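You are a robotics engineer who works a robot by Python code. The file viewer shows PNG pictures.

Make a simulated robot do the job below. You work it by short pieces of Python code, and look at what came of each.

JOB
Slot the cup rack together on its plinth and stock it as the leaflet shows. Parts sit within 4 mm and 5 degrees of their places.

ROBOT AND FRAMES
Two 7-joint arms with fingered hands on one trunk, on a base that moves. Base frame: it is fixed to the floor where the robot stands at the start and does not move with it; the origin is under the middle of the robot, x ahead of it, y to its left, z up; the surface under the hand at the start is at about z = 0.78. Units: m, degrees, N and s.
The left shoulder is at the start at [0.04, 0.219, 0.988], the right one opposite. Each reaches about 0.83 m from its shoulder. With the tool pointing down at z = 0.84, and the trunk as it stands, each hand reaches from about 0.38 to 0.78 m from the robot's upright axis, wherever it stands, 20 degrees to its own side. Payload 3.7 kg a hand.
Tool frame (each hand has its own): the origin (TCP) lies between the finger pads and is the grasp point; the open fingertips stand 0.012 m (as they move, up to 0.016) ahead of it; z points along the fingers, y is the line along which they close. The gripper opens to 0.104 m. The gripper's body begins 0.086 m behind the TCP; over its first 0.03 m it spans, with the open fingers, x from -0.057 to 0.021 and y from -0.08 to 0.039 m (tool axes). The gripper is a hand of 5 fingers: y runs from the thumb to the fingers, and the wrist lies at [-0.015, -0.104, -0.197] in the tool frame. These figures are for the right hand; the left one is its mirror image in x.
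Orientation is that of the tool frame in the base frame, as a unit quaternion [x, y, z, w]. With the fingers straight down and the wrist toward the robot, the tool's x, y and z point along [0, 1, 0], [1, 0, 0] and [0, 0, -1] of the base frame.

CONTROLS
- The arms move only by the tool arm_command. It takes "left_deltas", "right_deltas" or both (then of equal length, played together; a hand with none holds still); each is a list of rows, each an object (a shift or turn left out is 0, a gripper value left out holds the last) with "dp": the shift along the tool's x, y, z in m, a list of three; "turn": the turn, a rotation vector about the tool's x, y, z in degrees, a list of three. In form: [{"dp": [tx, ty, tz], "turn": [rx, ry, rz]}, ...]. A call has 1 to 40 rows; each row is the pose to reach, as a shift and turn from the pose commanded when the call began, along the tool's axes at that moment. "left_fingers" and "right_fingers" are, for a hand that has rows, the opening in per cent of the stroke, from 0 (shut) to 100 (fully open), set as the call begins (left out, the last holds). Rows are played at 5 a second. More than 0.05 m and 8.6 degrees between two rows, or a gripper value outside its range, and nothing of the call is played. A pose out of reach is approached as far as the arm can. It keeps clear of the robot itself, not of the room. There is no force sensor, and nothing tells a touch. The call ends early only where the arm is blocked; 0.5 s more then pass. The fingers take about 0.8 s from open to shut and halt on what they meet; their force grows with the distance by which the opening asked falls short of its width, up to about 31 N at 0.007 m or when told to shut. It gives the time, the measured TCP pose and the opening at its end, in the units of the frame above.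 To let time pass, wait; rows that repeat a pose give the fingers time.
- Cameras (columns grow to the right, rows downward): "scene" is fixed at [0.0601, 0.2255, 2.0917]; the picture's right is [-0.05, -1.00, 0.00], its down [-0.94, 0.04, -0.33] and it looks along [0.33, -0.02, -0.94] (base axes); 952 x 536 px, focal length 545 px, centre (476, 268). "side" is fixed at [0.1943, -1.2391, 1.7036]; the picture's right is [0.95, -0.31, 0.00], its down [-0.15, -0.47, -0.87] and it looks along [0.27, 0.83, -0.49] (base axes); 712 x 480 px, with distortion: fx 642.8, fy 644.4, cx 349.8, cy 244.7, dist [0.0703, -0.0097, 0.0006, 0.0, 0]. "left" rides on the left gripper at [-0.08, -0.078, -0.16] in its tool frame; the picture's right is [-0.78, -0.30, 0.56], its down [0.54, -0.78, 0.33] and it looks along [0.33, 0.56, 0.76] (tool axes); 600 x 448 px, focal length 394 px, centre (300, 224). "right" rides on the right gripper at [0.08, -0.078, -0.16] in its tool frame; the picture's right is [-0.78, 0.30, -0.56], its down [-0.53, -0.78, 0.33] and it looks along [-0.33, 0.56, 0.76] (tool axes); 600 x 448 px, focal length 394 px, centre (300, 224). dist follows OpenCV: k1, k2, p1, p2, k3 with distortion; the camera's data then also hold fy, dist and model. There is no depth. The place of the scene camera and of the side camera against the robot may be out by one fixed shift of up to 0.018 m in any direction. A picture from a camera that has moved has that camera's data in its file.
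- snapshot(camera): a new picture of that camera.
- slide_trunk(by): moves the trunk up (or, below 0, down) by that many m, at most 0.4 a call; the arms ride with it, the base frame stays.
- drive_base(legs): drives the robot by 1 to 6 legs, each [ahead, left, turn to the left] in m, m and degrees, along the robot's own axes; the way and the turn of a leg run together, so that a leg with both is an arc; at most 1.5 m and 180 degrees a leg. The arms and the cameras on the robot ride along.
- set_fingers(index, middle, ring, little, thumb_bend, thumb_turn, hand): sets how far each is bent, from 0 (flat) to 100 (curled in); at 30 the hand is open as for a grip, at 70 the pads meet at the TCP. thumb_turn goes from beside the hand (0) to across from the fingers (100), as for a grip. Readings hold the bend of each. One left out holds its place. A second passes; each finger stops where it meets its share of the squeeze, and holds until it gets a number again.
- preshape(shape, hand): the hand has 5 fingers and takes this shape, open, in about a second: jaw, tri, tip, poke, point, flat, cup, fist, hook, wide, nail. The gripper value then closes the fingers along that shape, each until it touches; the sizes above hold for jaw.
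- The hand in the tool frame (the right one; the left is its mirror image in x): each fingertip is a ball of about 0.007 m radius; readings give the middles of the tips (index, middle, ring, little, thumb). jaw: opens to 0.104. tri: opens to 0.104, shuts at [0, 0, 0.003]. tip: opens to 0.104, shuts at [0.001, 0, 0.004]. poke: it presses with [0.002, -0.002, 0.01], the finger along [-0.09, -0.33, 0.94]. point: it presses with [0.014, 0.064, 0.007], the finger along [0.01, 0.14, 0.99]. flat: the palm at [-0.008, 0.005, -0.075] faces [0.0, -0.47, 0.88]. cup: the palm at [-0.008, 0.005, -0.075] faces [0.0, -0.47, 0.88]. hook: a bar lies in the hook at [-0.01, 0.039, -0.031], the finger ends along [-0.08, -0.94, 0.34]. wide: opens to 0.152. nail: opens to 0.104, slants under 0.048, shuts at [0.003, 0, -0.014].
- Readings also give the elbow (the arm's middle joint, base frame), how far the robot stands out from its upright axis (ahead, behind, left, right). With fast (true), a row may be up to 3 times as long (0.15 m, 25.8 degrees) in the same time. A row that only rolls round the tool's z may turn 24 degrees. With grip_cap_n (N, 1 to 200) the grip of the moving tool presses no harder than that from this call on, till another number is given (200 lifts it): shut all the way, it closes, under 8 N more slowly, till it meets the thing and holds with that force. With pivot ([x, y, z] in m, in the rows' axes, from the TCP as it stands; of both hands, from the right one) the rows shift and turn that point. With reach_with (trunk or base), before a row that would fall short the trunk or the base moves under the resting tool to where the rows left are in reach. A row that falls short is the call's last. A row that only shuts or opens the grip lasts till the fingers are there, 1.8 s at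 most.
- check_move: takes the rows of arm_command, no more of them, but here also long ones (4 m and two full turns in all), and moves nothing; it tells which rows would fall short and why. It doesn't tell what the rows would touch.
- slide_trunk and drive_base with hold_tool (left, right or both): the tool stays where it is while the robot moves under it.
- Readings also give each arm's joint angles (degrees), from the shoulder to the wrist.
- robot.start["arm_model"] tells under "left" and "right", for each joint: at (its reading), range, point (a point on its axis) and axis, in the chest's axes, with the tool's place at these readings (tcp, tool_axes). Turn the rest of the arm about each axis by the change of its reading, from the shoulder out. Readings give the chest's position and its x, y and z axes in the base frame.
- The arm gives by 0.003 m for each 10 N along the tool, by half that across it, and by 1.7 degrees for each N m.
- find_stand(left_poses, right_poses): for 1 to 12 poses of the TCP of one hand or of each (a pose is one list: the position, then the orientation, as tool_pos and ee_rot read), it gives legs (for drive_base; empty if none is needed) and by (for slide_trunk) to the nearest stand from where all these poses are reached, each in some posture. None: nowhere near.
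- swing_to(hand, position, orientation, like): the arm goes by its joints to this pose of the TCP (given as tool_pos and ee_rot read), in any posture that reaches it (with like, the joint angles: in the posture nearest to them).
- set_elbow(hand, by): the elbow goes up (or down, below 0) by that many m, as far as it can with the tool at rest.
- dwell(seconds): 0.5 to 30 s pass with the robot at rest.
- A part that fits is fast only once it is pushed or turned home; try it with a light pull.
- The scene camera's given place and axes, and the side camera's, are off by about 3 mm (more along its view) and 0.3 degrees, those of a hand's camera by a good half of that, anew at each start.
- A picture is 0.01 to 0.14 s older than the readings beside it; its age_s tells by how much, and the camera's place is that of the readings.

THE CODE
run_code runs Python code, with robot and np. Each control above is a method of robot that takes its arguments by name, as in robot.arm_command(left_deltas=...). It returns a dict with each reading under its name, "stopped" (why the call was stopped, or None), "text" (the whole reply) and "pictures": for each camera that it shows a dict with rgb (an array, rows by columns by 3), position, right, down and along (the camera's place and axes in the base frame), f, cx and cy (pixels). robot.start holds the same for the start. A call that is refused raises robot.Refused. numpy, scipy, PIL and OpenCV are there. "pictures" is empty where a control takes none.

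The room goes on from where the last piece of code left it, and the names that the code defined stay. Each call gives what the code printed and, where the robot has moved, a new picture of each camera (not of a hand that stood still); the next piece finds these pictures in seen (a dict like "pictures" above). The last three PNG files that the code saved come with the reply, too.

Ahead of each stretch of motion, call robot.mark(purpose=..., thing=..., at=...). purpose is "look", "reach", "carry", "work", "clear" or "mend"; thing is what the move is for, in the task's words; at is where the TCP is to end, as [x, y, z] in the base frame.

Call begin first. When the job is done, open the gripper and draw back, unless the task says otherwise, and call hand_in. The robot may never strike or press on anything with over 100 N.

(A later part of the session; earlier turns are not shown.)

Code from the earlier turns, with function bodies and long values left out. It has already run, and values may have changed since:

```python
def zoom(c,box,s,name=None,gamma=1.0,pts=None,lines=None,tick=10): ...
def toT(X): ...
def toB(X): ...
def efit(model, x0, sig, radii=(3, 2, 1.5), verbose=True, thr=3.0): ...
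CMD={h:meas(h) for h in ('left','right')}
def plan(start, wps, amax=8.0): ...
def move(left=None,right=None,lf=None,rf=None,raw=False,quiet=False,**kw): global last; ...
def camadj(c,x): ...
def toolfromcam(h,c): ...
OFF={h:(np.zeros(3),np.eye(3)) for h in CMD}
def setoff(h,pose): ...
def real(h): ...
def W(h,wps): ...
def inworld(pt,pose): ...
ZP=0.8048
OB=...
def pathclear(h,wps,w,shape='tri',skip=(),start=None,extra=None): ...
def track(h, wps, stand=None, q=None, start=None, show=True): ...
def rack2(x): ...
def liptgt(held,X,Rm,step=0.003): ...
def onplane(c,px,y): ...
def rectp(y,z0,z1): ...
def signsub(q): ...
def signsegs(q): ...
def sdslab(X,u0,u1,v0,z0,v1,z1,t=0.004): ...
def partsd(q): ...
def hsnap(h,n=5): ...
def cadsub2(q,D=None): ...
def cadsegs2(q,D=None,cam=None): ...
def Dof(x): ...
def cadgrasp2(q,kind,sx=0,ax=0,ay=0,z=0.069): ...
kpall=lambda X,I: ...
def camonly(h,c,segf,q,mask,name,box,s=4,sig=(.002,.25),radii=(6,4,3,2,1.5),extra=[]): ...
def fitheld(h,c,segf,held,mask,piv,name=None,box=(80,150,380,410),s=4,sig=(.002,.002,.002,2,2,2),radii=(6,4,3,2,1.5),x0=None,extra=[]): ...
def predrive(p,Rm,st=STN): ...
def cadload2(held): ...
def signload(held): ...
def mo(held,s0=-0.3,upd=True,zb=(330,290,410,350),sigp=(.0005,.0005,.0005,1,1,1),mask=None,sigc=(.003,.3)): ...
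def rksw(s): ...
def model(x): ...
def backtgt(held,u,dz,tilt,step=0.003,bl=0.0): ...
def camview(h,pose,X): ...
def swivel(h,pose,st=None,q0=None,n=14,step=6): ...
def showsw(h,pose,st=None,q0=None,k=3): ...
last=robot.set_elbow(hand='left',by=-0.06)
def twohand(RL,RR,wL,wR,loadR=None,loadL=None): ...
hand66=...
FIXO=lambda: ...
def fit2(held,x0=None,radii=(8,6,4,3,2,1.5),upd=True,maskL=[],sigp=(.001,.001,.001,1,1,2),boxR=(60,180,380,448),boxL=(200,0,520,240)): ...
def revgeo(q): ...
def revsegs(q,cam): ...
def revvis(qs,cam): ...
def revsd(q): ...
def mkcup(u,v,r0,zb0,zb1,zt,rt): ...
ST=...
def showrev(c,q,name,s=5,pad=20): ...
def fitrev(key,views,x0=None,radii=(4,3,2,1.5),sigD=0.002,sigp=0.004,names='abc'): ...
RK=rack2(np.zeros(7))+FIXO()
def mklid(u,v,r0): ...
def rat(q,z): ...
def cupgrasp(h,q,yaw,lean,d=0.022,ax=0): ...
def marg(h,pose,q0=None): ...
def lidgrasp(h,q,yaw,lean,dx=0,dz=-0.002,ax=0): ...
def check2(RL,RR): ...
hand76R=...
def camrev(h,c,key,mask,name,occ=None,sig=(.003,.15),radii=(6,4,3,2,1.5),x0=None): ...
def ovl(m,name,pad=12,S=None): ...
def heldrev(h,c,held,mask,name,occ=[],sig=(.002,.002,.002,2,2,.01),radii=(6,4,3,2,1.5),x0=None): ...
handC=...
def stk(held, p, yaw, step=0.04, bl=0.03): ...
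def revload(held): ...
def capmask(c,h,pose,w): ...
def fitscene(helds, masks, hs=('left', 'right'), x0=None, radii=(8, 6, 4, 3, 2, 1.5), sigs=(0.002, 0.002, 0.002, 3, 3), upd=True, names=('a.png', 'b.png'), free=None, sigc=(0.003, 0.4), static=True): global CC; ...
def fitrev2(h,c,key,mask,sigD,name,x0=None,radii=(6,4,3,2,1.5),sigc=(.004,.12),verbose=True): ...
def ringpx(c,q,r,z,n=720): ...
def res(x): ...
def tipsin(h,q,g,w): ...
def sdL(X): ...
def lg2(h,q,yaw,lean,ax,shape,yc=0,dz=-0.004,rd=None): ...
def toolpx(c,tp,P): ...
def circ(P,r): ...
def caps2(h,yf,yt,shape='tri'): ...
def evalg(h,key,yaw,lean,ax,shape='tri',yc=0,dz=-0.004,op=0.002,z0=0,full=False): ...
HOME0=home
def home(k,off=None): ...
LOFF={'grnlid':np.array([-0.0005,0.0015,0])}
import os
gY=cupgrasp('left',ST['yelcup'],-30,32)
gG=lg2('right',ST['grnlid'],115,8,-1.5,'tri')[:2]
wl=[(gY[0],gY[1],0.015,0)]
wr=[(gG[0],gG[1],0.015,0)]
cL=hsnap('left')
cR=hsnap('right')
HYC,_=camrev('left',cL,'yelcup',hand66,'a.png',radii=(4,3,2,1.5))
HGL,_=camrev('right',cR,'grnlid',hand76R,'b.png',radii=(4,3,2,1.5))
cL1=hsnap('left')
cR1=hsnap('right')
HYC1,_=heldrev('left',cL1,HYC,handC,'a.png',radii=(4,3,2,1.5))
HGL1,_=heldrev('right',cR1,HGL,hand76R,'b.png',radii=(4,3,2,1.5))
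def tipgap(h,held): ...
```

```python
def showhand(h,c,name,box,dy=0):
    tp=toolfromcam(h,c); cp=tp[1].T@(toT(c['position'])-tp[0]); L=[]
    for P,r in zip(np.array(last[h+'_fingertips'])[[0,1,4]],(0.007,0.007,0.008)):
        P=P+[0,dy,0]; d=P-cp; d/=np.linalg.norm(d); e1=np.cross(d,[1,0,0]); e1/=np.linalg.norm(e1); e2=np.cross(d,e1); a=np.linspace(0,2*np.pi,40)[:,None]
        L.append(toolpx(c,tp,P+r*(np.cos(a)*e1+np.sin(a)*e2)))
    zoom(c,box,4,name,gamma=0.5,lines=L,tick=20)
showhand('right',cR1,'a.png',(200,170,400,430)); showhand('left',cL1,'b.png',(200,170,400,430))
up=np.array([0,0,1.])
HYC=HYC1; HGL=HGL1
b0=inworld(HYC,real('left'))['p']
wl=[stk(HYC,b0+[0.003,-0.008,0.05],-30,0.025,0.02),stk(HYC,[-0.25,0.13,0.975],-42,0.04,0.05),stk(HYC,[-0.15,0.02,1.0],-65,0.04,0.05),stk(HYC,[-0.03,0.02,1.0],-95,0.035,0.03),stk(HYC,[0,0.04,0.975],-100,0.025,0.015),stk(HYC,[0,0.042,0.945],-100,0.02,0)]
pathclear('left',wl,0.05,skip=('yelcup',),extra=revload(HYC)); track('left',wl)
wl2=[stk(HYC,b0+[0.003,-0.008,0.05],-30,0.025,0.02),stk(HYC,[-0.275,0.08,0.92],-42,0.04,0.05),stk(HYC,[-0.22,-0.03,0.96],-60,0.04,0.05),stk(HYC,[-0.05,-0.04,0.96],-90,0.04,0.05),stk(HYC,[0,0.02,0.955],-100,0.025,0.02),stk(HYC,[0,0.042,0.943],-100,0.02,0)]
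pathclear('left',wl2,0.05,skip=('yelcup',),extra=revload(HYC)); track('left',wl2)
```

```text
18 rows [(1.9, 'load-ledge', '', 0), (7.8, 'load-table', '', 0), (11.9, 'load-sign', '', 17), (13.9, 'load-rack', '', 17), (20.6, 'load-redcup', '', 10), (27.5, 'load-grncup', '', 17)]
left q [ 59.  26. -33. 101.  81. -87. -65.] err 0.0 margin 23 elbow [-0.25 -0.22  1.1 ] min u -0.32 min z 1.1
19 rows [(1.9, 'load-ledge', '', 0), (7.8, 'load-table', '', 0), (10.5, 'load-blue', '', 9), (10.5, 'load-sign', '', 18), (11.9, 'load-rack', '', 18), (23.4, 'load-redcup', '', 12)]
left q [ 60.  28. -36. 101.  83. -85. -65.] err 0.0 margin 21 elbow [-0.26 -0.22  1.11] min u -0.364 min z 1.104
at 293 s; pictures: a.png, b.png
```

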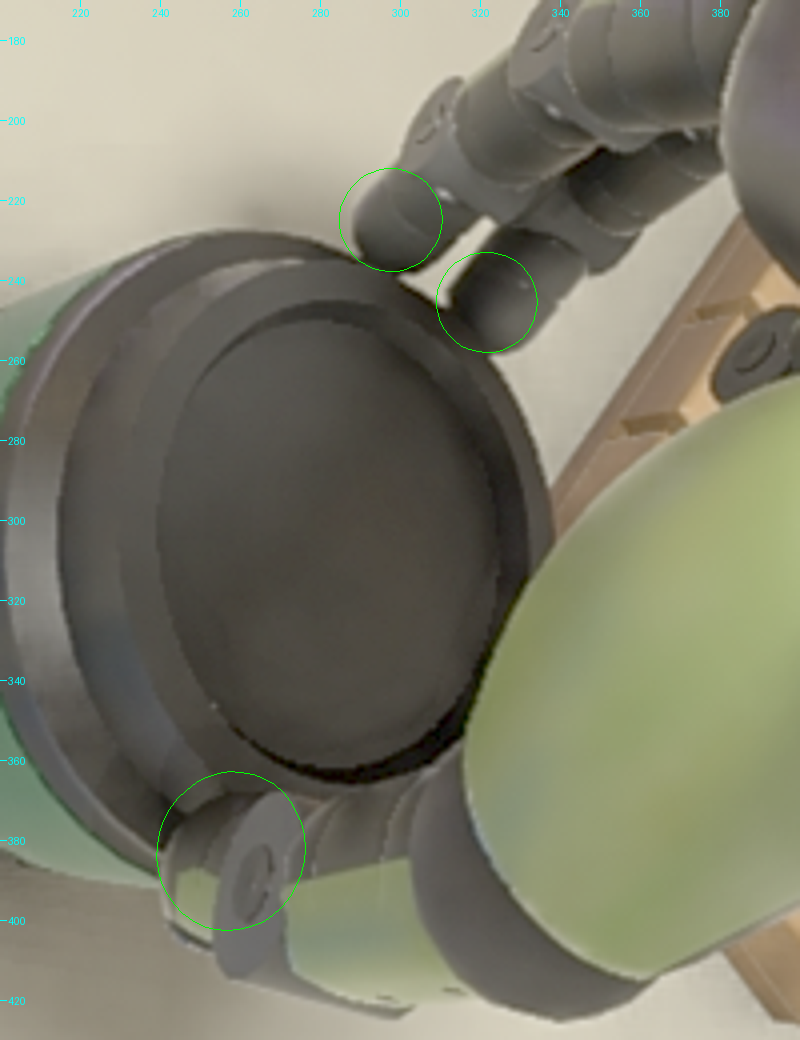

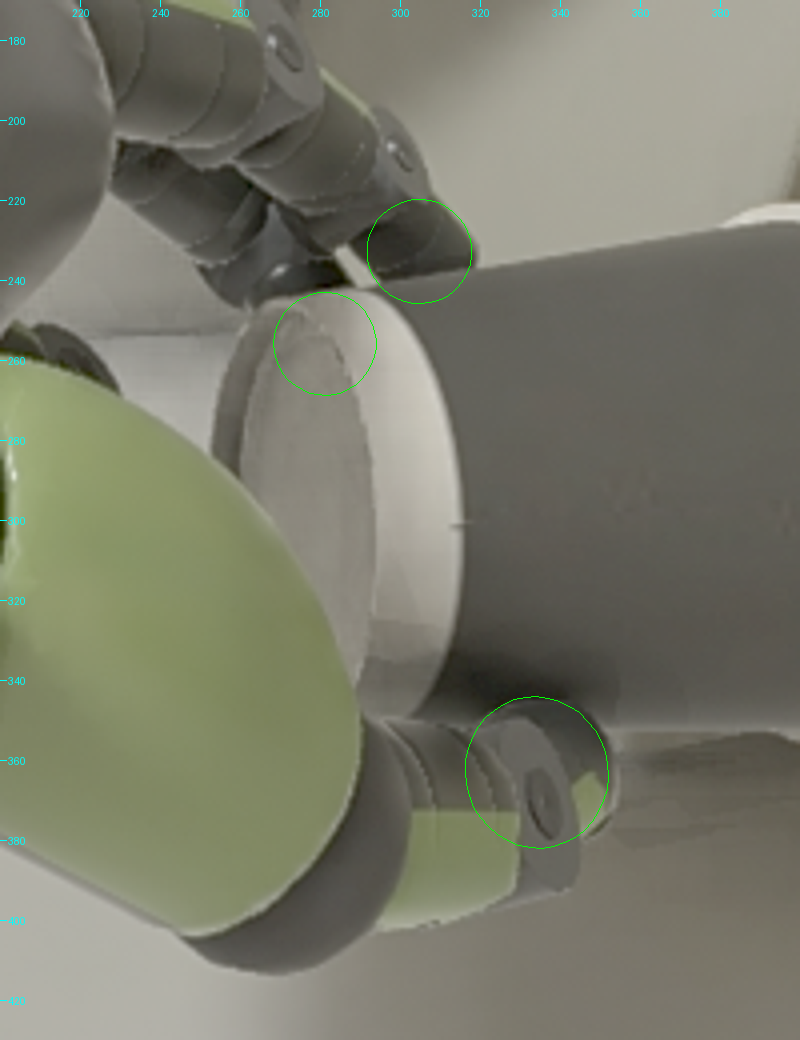

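```python
wl=[stk(HYC,b0+[0.003,-0.012,0.025],-30,0.02,0.012),stk(HYC,b0+[0.012,-0.035,0.09],-33,0.035,0.03),stk(HYC,[-0.24,0.13,0.975],-44,0.04,0.05),stk(HYC,[-0.145,0.02,1.002],-67,0.04,0.05),stk(HYC,[-0.03,0.018,1.0],-95,0.035,0.03),stk(HYC,[-0.002,0.036,0.975],-100,0.025,0.015),stk(HYC,[0,0.04,0.945],-100,0.02,0)]
pathclear('left',wl,0.05,skip=('yelcup',),extra=revload(HYC)); track('left',wl)
wr=[(real('right')[0]+up*0.03,real('right')[1],0.008,0)]
if check2(plan(CMD['left'],W('left',wl)),plan(CMD['right'],W('right',wr))):
    robot.mark(purpose='carry',thing='yellow cup stack',at=[float(a) for a in toB(wl[-1][0])])
    move(left=W('left',wl),right=W('right',wr))
    del OB['yelcup']
    cR2=hsnap('right'); HGL2,_=heldrev('right',cR2,HGL,hand76R,'c.png',radii=(6,4,3,2,1.5))
    o=fitscene({'left':HYC},{'left':handC},hs=('left',),names=('a.png',)) if False else None
```

```text
18 rows [(3.9, 'load-ledge', '', 0), (6.2, 'load-table', '', 0), (13.4, 'load-sign', '', 17), (13.8, 'load-rack', '', 17), (21.1, 'load-redcup', '', 10), (27.8, 'load-grncup', '', 17)]
left q [ 59.  26. -33. 101.  81. -87. -64.] err 0.0 margin 23 elbow [-0.25 -0.22  1.1 ] min u -0.318 min z 1.099
every row is in reach
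rows 18
t 297.3 stopped None
left p [-0.0043  0.0364  1.1126] err mm [-3.1 -1.8  1.7] deg [ 0.02 -0.2   0.35] w 0.0496 bend [50.0, 52.0, 100.0, 100.0, 52.0, 100.0] q [ 58.  27. -33. 103.  82. -87. -64.] elb [-0.26 -0.22  1.1 ]
right p [0.45   0.0204 0.8947] err mm [-1.4  0.2  0.6] deg [-0.17 -0.37 -0.14] w 0.0002 bend [71.0, 71.0, 100.0, 100.0, 70.0, 100.0] q [  60.   74.  -78.   85.  121.  -71. -107.] elb [ 0.63 -0.22  1.19]
n,med [(240, 0.36)]
right slip [1.6 0.1 1.8] [-0.11  0.64  0.  ] bottom [0.4531 0.0223 0.8114] axis [0.72 0.09]
at 297 s; pictures: scene, right, left, side, c.png
```

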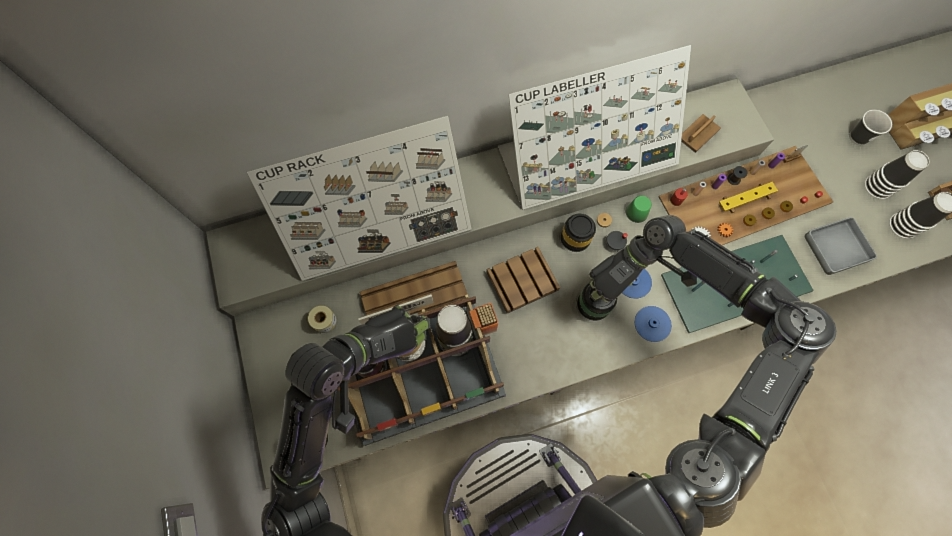

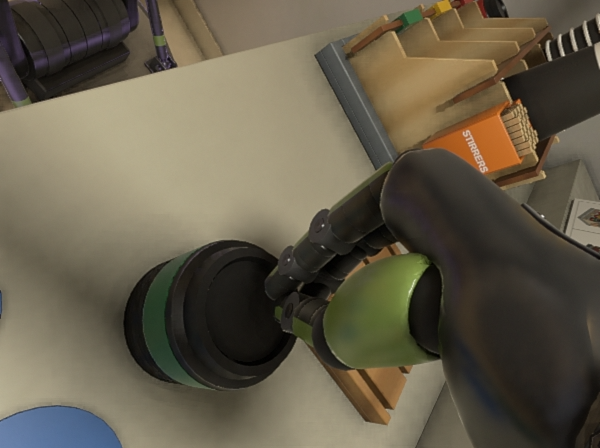

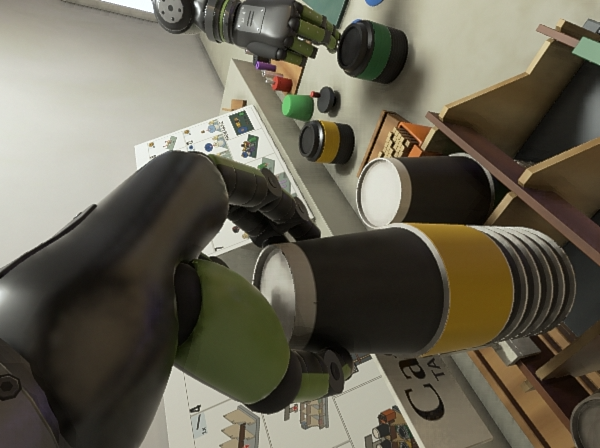

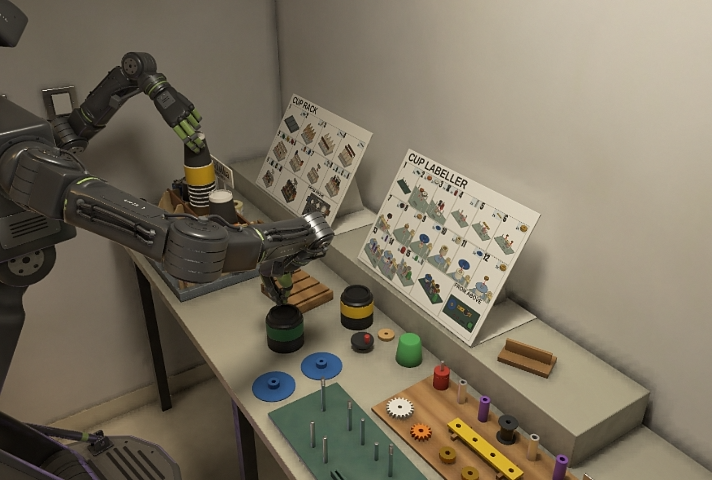

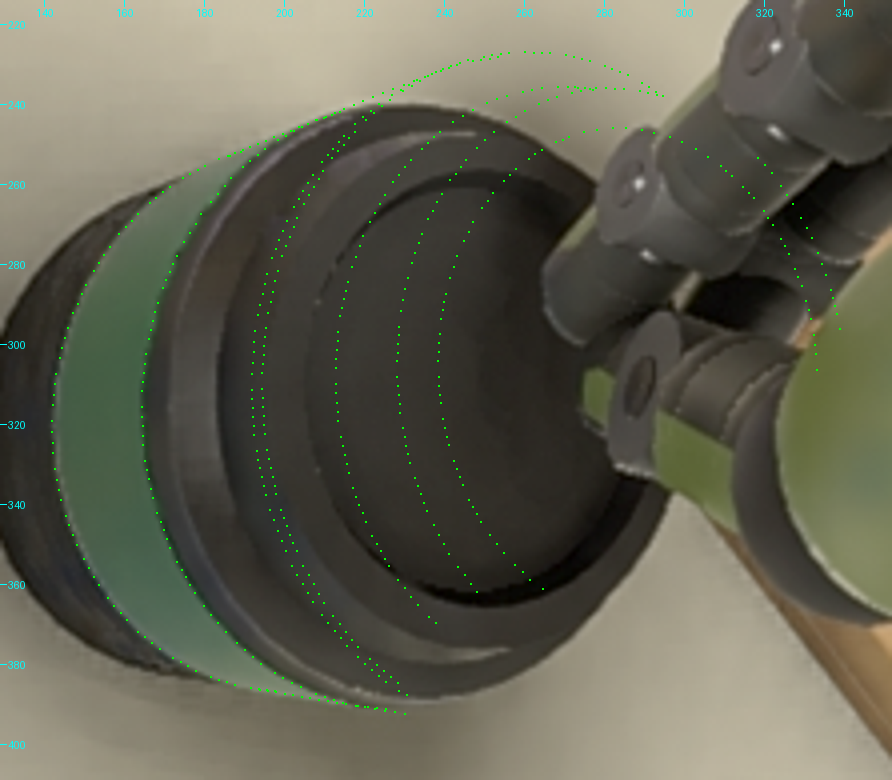

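```python
o=fitscene({'left':HYC},{'left':handC},hs=('left',),names=('a.png',))
cLv=CC['left']; zoom(cLv,(270,0,420,100),7,'b.png',gamma=0.6)
print(os.listdir('pics')[-10:],len(os.listdir('pics')))
```

```text
n,med [(1292, 0.23)]
off left [-2.4 -1.4  4.4] [-0.13  0.06  0.57]
left bottom [-0.0022  0.0417  0.9452] axis [ 0.66 -0.71] slip [ 0.6  1.  -1. ] sd [0.1 0.2 0.2]
sway -0.17
['241_side.png', '443_side.json', '084_left.png', '017_right.png', '835_right.png', '297_side.png', '588_left.json', '719_right.png', '439_right.json', '793_scene.json'] 2196
at 297 s; pictures: a.png, b.png
```

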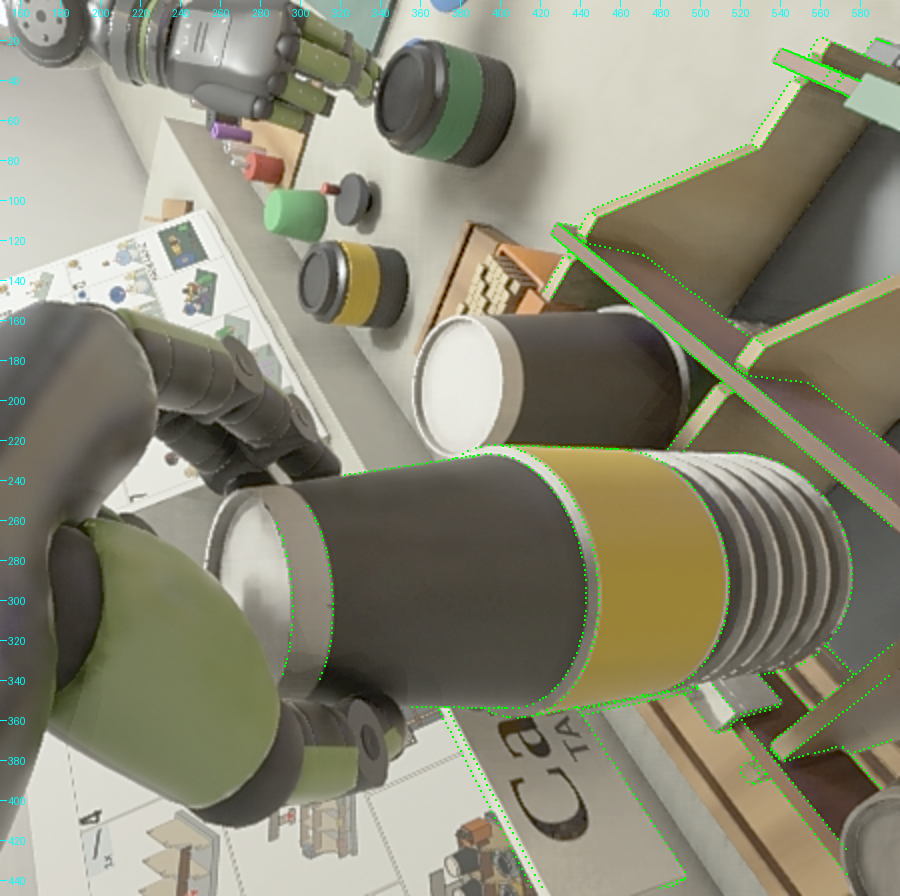

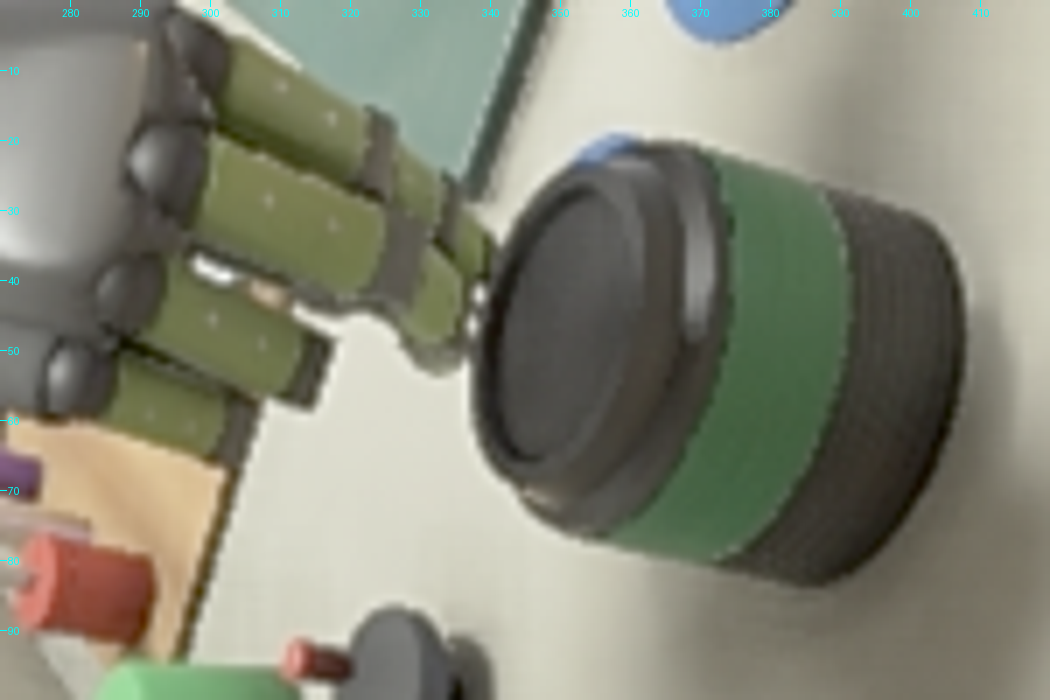

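```python
HYC=o['left']
print(hand76R)
handShutR=hand76R+[[(255,300),(262,270),(280,235),(320,195),(400,140),(420,380),(330,375),(270,335)]]
def locate(h,c,key,mask,name,radii=(8,6,4,3,2,1.5)):
    q0=ST[key]
    def model(x):
        q=dict(q0,p=q0['p']+[x[0],x[1],0]); cc=camadj(c,np.r_[0,0,x[2:]]); return [(cc,revsegs(q,cc),RK,mask,revvis([q],cc))]
    x,sdv=efit(model,np.zeros(6),[.005,.005,.002,.12,.12,.12],radii=radii); m=model(x)[0]; q=dict(q0,p=q0['p']+[x[0],x[1],0]); ST[key]=q; OB[key]=revsd(q)
    print(key,np.round(q['p'],4),np.round(x[:3]*1000,1),np.round(x[3:],2)); setoff(h,toolfromcam(h,m[0]))
    if name: ovl(m,name)
ST['grnlid']=dict(ST['grnlid'],p=ST['grnlid']['p']+[0.004,0.002,0])
locate('right',cR2,'grnlid',handShutR,'c.png')
zoom(cR,(280,180,360,250),12,'a.png',gamma=0.55); zoom(cR,(215,370,295,445),12,'b.png',gamma=0.55)
tp=toolfromcam('right',cR); print(toolpx(cR,tp,np.array([[0.0088,0.0518,0.004],[-0.0089,0.0518,0.004],[0,-0.0528,0.003]])))
```

```text
[[(600, 250), (450, 135), (385, 135), (330, 150), (295, 180), (278, 215), (305, 250), (360, 262), (308, 350), (265, 362), (240, 366), (230, 390), (246, 420), (340, 428), (425, 365), (460, 448), (600, 448)]]
n,med [(393, 0.21)]
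grnlid [0.4538 0.0223 0.7795] [ 0.2 -0.8  0.2] [-0.02 -0.12 -0.02]
off right [-1.5  0.5 -2.9] [-0.16 -0.54  0.19]
[[304.0627 209.6356]
 [327.8171 226.4486]
 [249.236  409.3012]]
at 297 s; pictures: c.png, a.png, b.png
```

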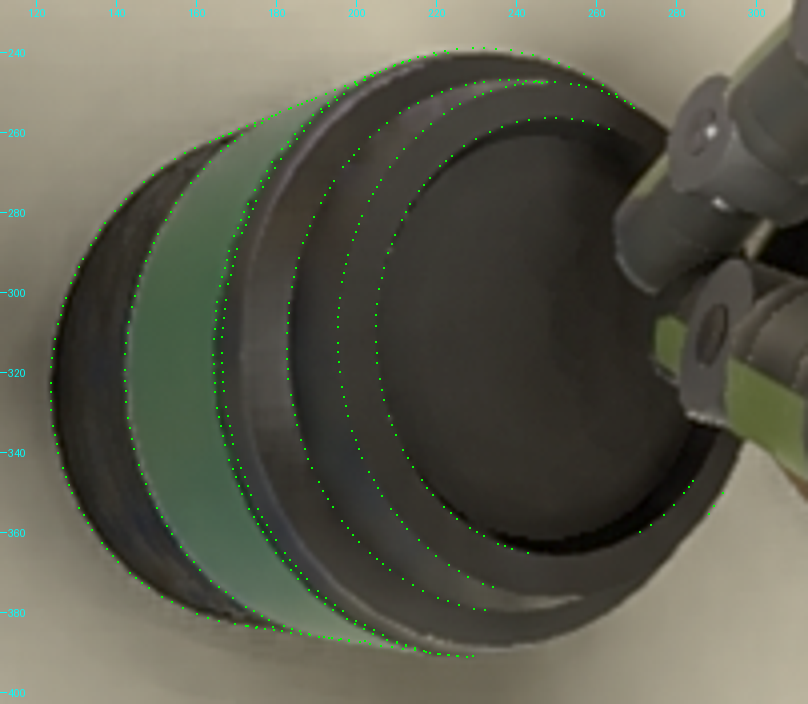

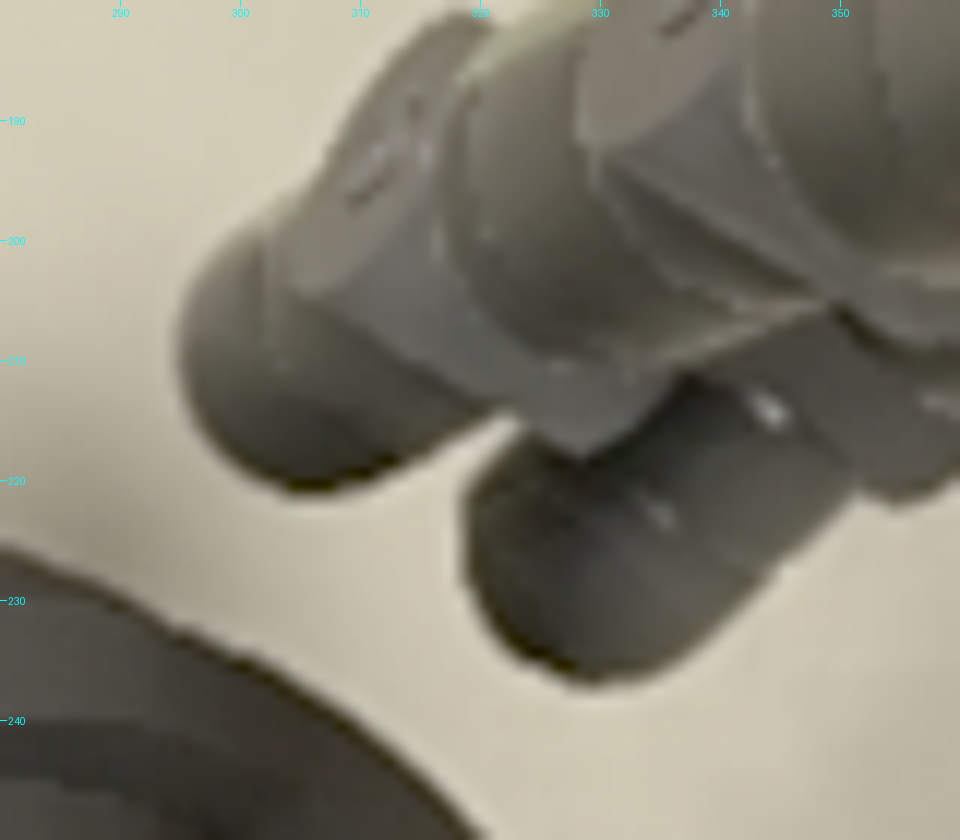

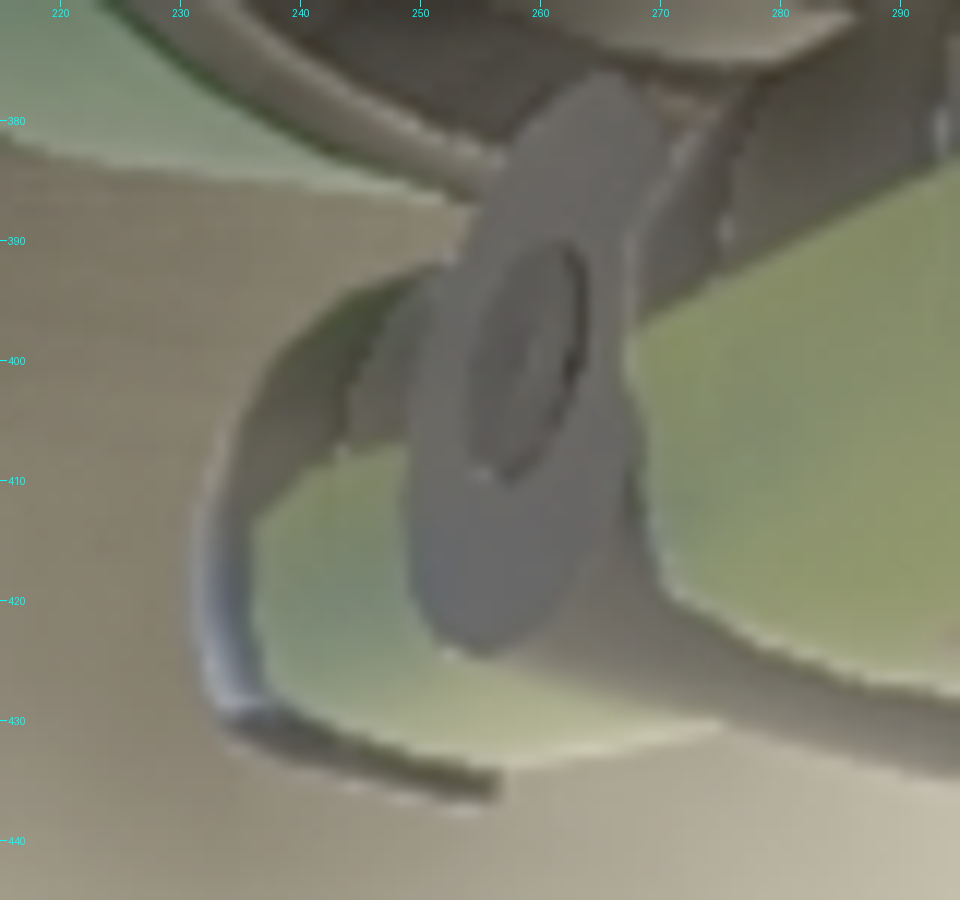

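```python
DT={'right':np.array([0,-0.0022,-0.0042]),'left':np.array([0,0.002,0.001])}
def lg3(h,q,yaw,lean,ax,dz=-0.004):
    p,Rm=lg2(h,q,yaw,lean,ax,'tri',0,dz)[:2]; return p-Rm@DT[h],Rm
gG=lg3('right',ST['grnlid'],120,6,-0.3)
print(evalg('right','grnlid',135,6,-0.3,full=True),evalg('right','grnlid',135,6,-0.3))
wr=[(gG[0]+up*0.022,gG[1],0.004,0.004),(gG[0],gG[1],0.007,0)]
wl=[stk(HYC,[0,0.0457,0.938],-100,0.006,0.003),stk(HYC,[0,0.0457,0.90],-100,0.015,0.0),stk(HYC,[0,0.0457,ZP+0.009],-100,0.02,0)]
pathclear('left',wl,0.05,extra=revload(HYC)); track('left',wl)
print(len(plan(CMD['right'],W('right',wr))),np.round(gG[0]-real('right')[0],4))
if check2(plan(CMD['left'],W('left',wl)),plan(CMD['right'],W('right',wr))):
    robot.mark(purpose='carry',thing='yellow cup stack (left hand); the right hand reaches anew for the green lid stack',at=[float(a) for a in toB(wl[-1][0])])
    move(left=W('left',wl),right=W('right',wr),rf=87)
    o=fitscene({'left':HYC},{'left':handC},hs=('left',),names=('a.png',))
    cR=hsnap('right'); HGL,_=camrev('right',cR,'grnlid',hand76R,'b.png',radii=(4,3,2,1.5))
    print(np.round(real('right')[1].T@(gG[0]-real('right')[0])*1000,1))
```

```text
[(-0.2, 'l1'), (0.3, 'wrist'), (0.8, 'l2'), (0.9, 't1'), (1.0, 't2'), (1.8, 't3')] (-0.2, 'l1', [-5.7, -3.8, -3.3])
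9 rows [(4.4, 'load-sign', '', 1), (5.0, 'load-rack', '', 2), (22.0, 'load-grncup', '', 3), (22.1, 'sign', 'l1', 8), (24.2, 'grncup', 'm2', 8), (32.2, 'load-redcup', '', 3)]
left q [ 44.  28. -37.  98.  76. -76. -77.] err 0.0 margin 28 elbow [-0.25 -0.26  1.04] min u -0.252 min z 1.04
7 [ 0.0019  0.0006 -0.0347]
every row is in reach
rows 9
t 299.5 stopped None
left p [-0.0025  0.0419  0.9806] err mm [-1.6 -2.4  1. ] deg [ 0.02 -0.36  0.23] w 0.0494 bend [50.0, 52.0, 100.0, 100.0, 52.0, 100.0] q [ 43.  28. -36.  99.  76. -75. -77.] elb [-0.25 -0.27  1.04]
right p [0.4521 0.0205 0.8605] err mm [-1.2 -0.3  1.1] deg [-0.09 -0.33  0.12] w 0.0913 bend [35.0, 35.0, 95.0, 96.0, 35.0, 98.0] q [  58.   68.  -78.   77.  121.  -75. -115.] elb [ 0.62 -0.2   1.17]
n,med [(1648, 0.2)]
off left [-2.1 -2.7  3.4] [ 0.05 -0.22  0.28]
left bottom [0.0017 0.0439 0.8125] axis [-0.45  0.03] slip [ 0.1 -0.4 -0.4] sd [0.2 0.2 0.2]
sway 0.35
n,med [(388, 0.19)]
right grnlid [ 0.8 -0.7 -0.1] [ 0.07  0.07 -0.03] [0.3 0.3 0.2]
off right [-0.9 -0.  -2.9] [-0.09 -0.47  0.16]
[-0.7  0.3  0.1]
at 300 s; pictures: scene, right, left, side, a.png, b.png
```

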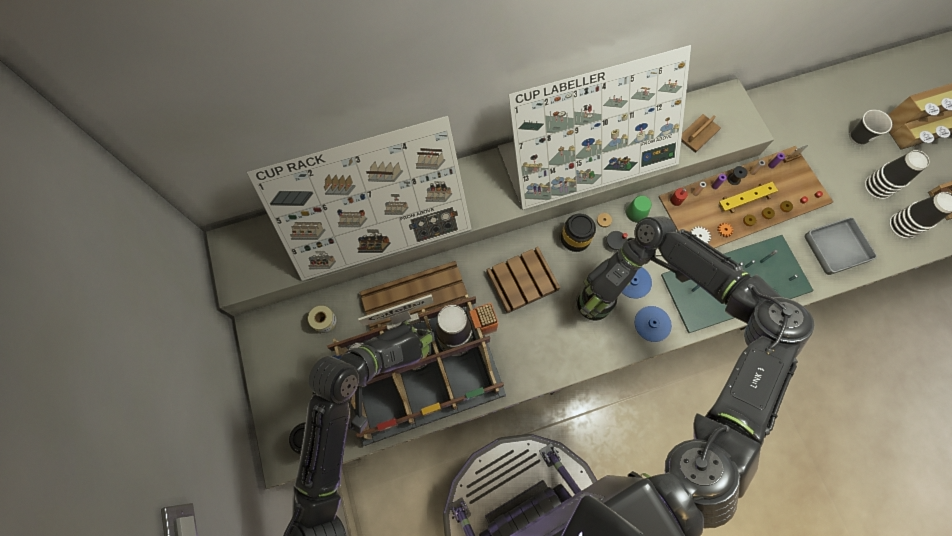

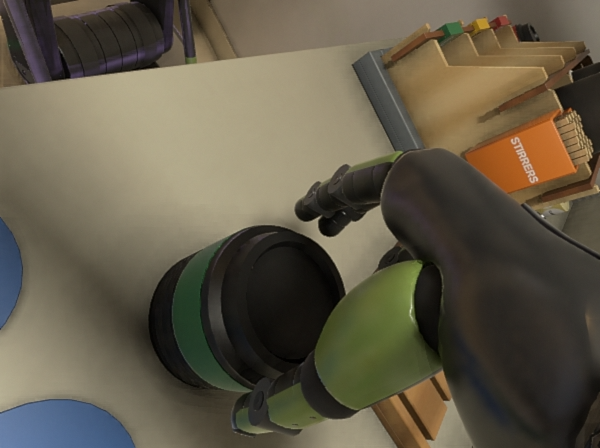

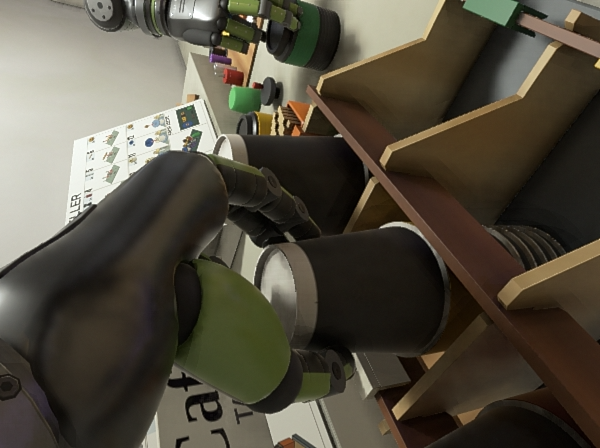

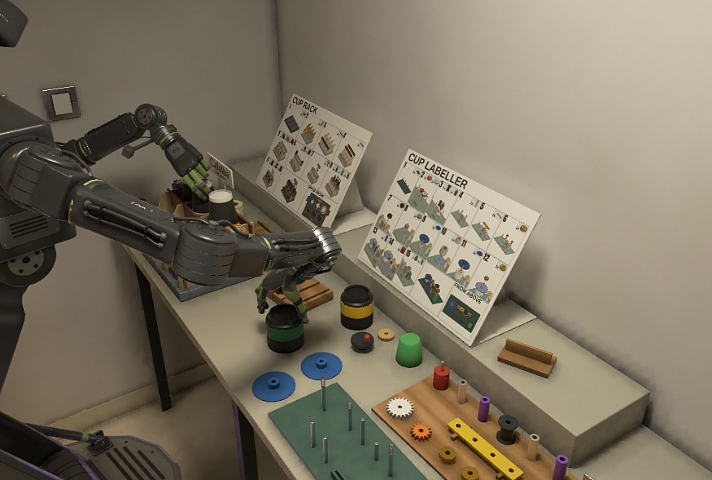

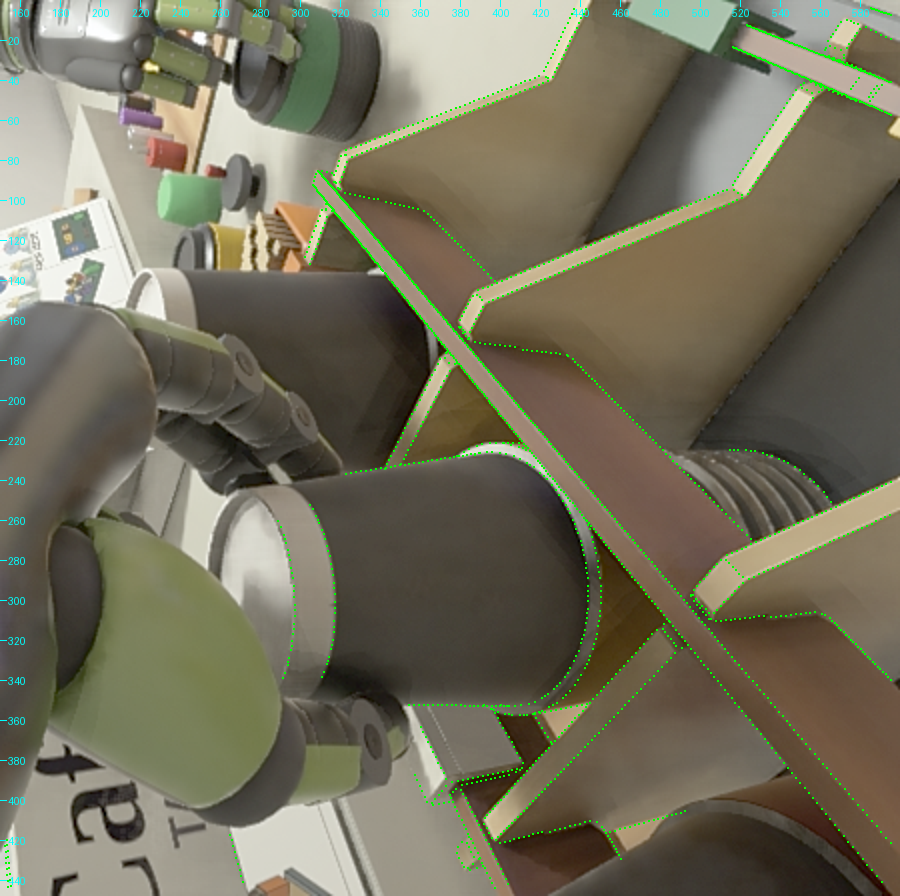

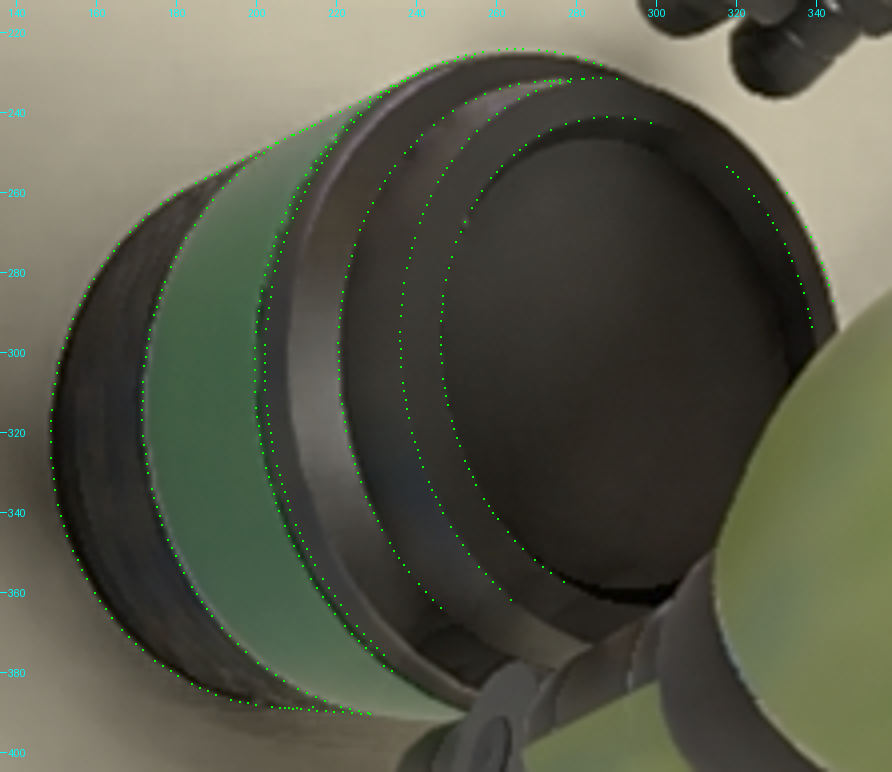

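```python
HYC=o['left']
wl=[stk(HYC,[0,0.047,ZP-0.0005],-100,0.004,0)]
robot.mark(purpose='carry',thing='yellow cup stack (left hand); the right hand grips the green lid stack',at=[float(a) for a in toB(wl[-1][0])])
move(left=W('left',wl),right=[(CMD['right'][0],CMD['right'][1])],rf=0,grip_cap_n=10)
o=fitscene({'left':HYC},{'left':handC},hs=('left',),names=('a.png',))
cR1=hsnap('right'); HGL1,_=heldrev('right',cR1,HGL,hand76R,None,radii=(4,3,2,1.5))
def tipgap(h,held):
    T=np.array(last[h+'_fingertips'])[[0,1,4]]+DT[h]; Y=(T-held['p'])@held['R']; return np.round(np.c_[np.hypot(Y[:,0],Y[:,1]),Y[:,2]-held['D']['zt'],revsd(held)(T)]*1000,1).tolist()
print(last['right_fingertips'],tipgap('right',HGL1)); zoom(cR1,(200,190,360,430),5,'b.png',gamma=0.5,tick=20)
```

```text
rows 3
t 300.7 stopped None
left p [-0.0046  0.0465  0.973 ] err mm [-3.3 -0.8  1.6] deg [ 0.28 -0.24  0.25] w 0.0494 bend [50.0, 52.0, 100.0, 100.0, 52.0, 100.0] q [ 43.  28. -37.  98.  75. -75. -78.] elb [-0.25 -0.27  1.04]
right p [0.452  0.0204 0.8608] err mm [-1.3 -0.4  1.4] deg [-0.09 -0.33  0.12] w 0.0747 bend [42.0, 43.0, 95.0, 96.0, 41.0, 99.0] q [  58.   68.  -78.   77.  121.  -75. -115.] elb [ 0.62 -0.2   1.17]
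n,med [(1637, 0.21)]
off left [-2.6 -2.   3.4] [ 0.19 -0.12  0.16]
left bottom [-0.001   0.0481  0.8046] axis [ 0.09 -0.23] slip [-0.3 -0.2  0.3] sd [0.2 0.2 0.2]
sway 0.34
n,med [(389, 0.19)]
right slip [ 0.7  0.4 -0.3] [-0.06  0.01  0.  ] bottom [0.4545 0.0226 0.7792] axis [0.01 0.06]
[[0.0088, 0.0434, 0.0037], [-0.0085, 0.0417, 0.0044], [-0.0249, -0.0076, -0.0555], [-0.0363, -0.0077, -0.0609], [0.0002, -0.0454, 0.0033]] [[44.9, -5.0, 9.5], [42.9, -3.9, 8.2], [44.9, -3.2, 10.2]]
at 301 s; pictures: scene, right, left, side, a.png, b.png
```

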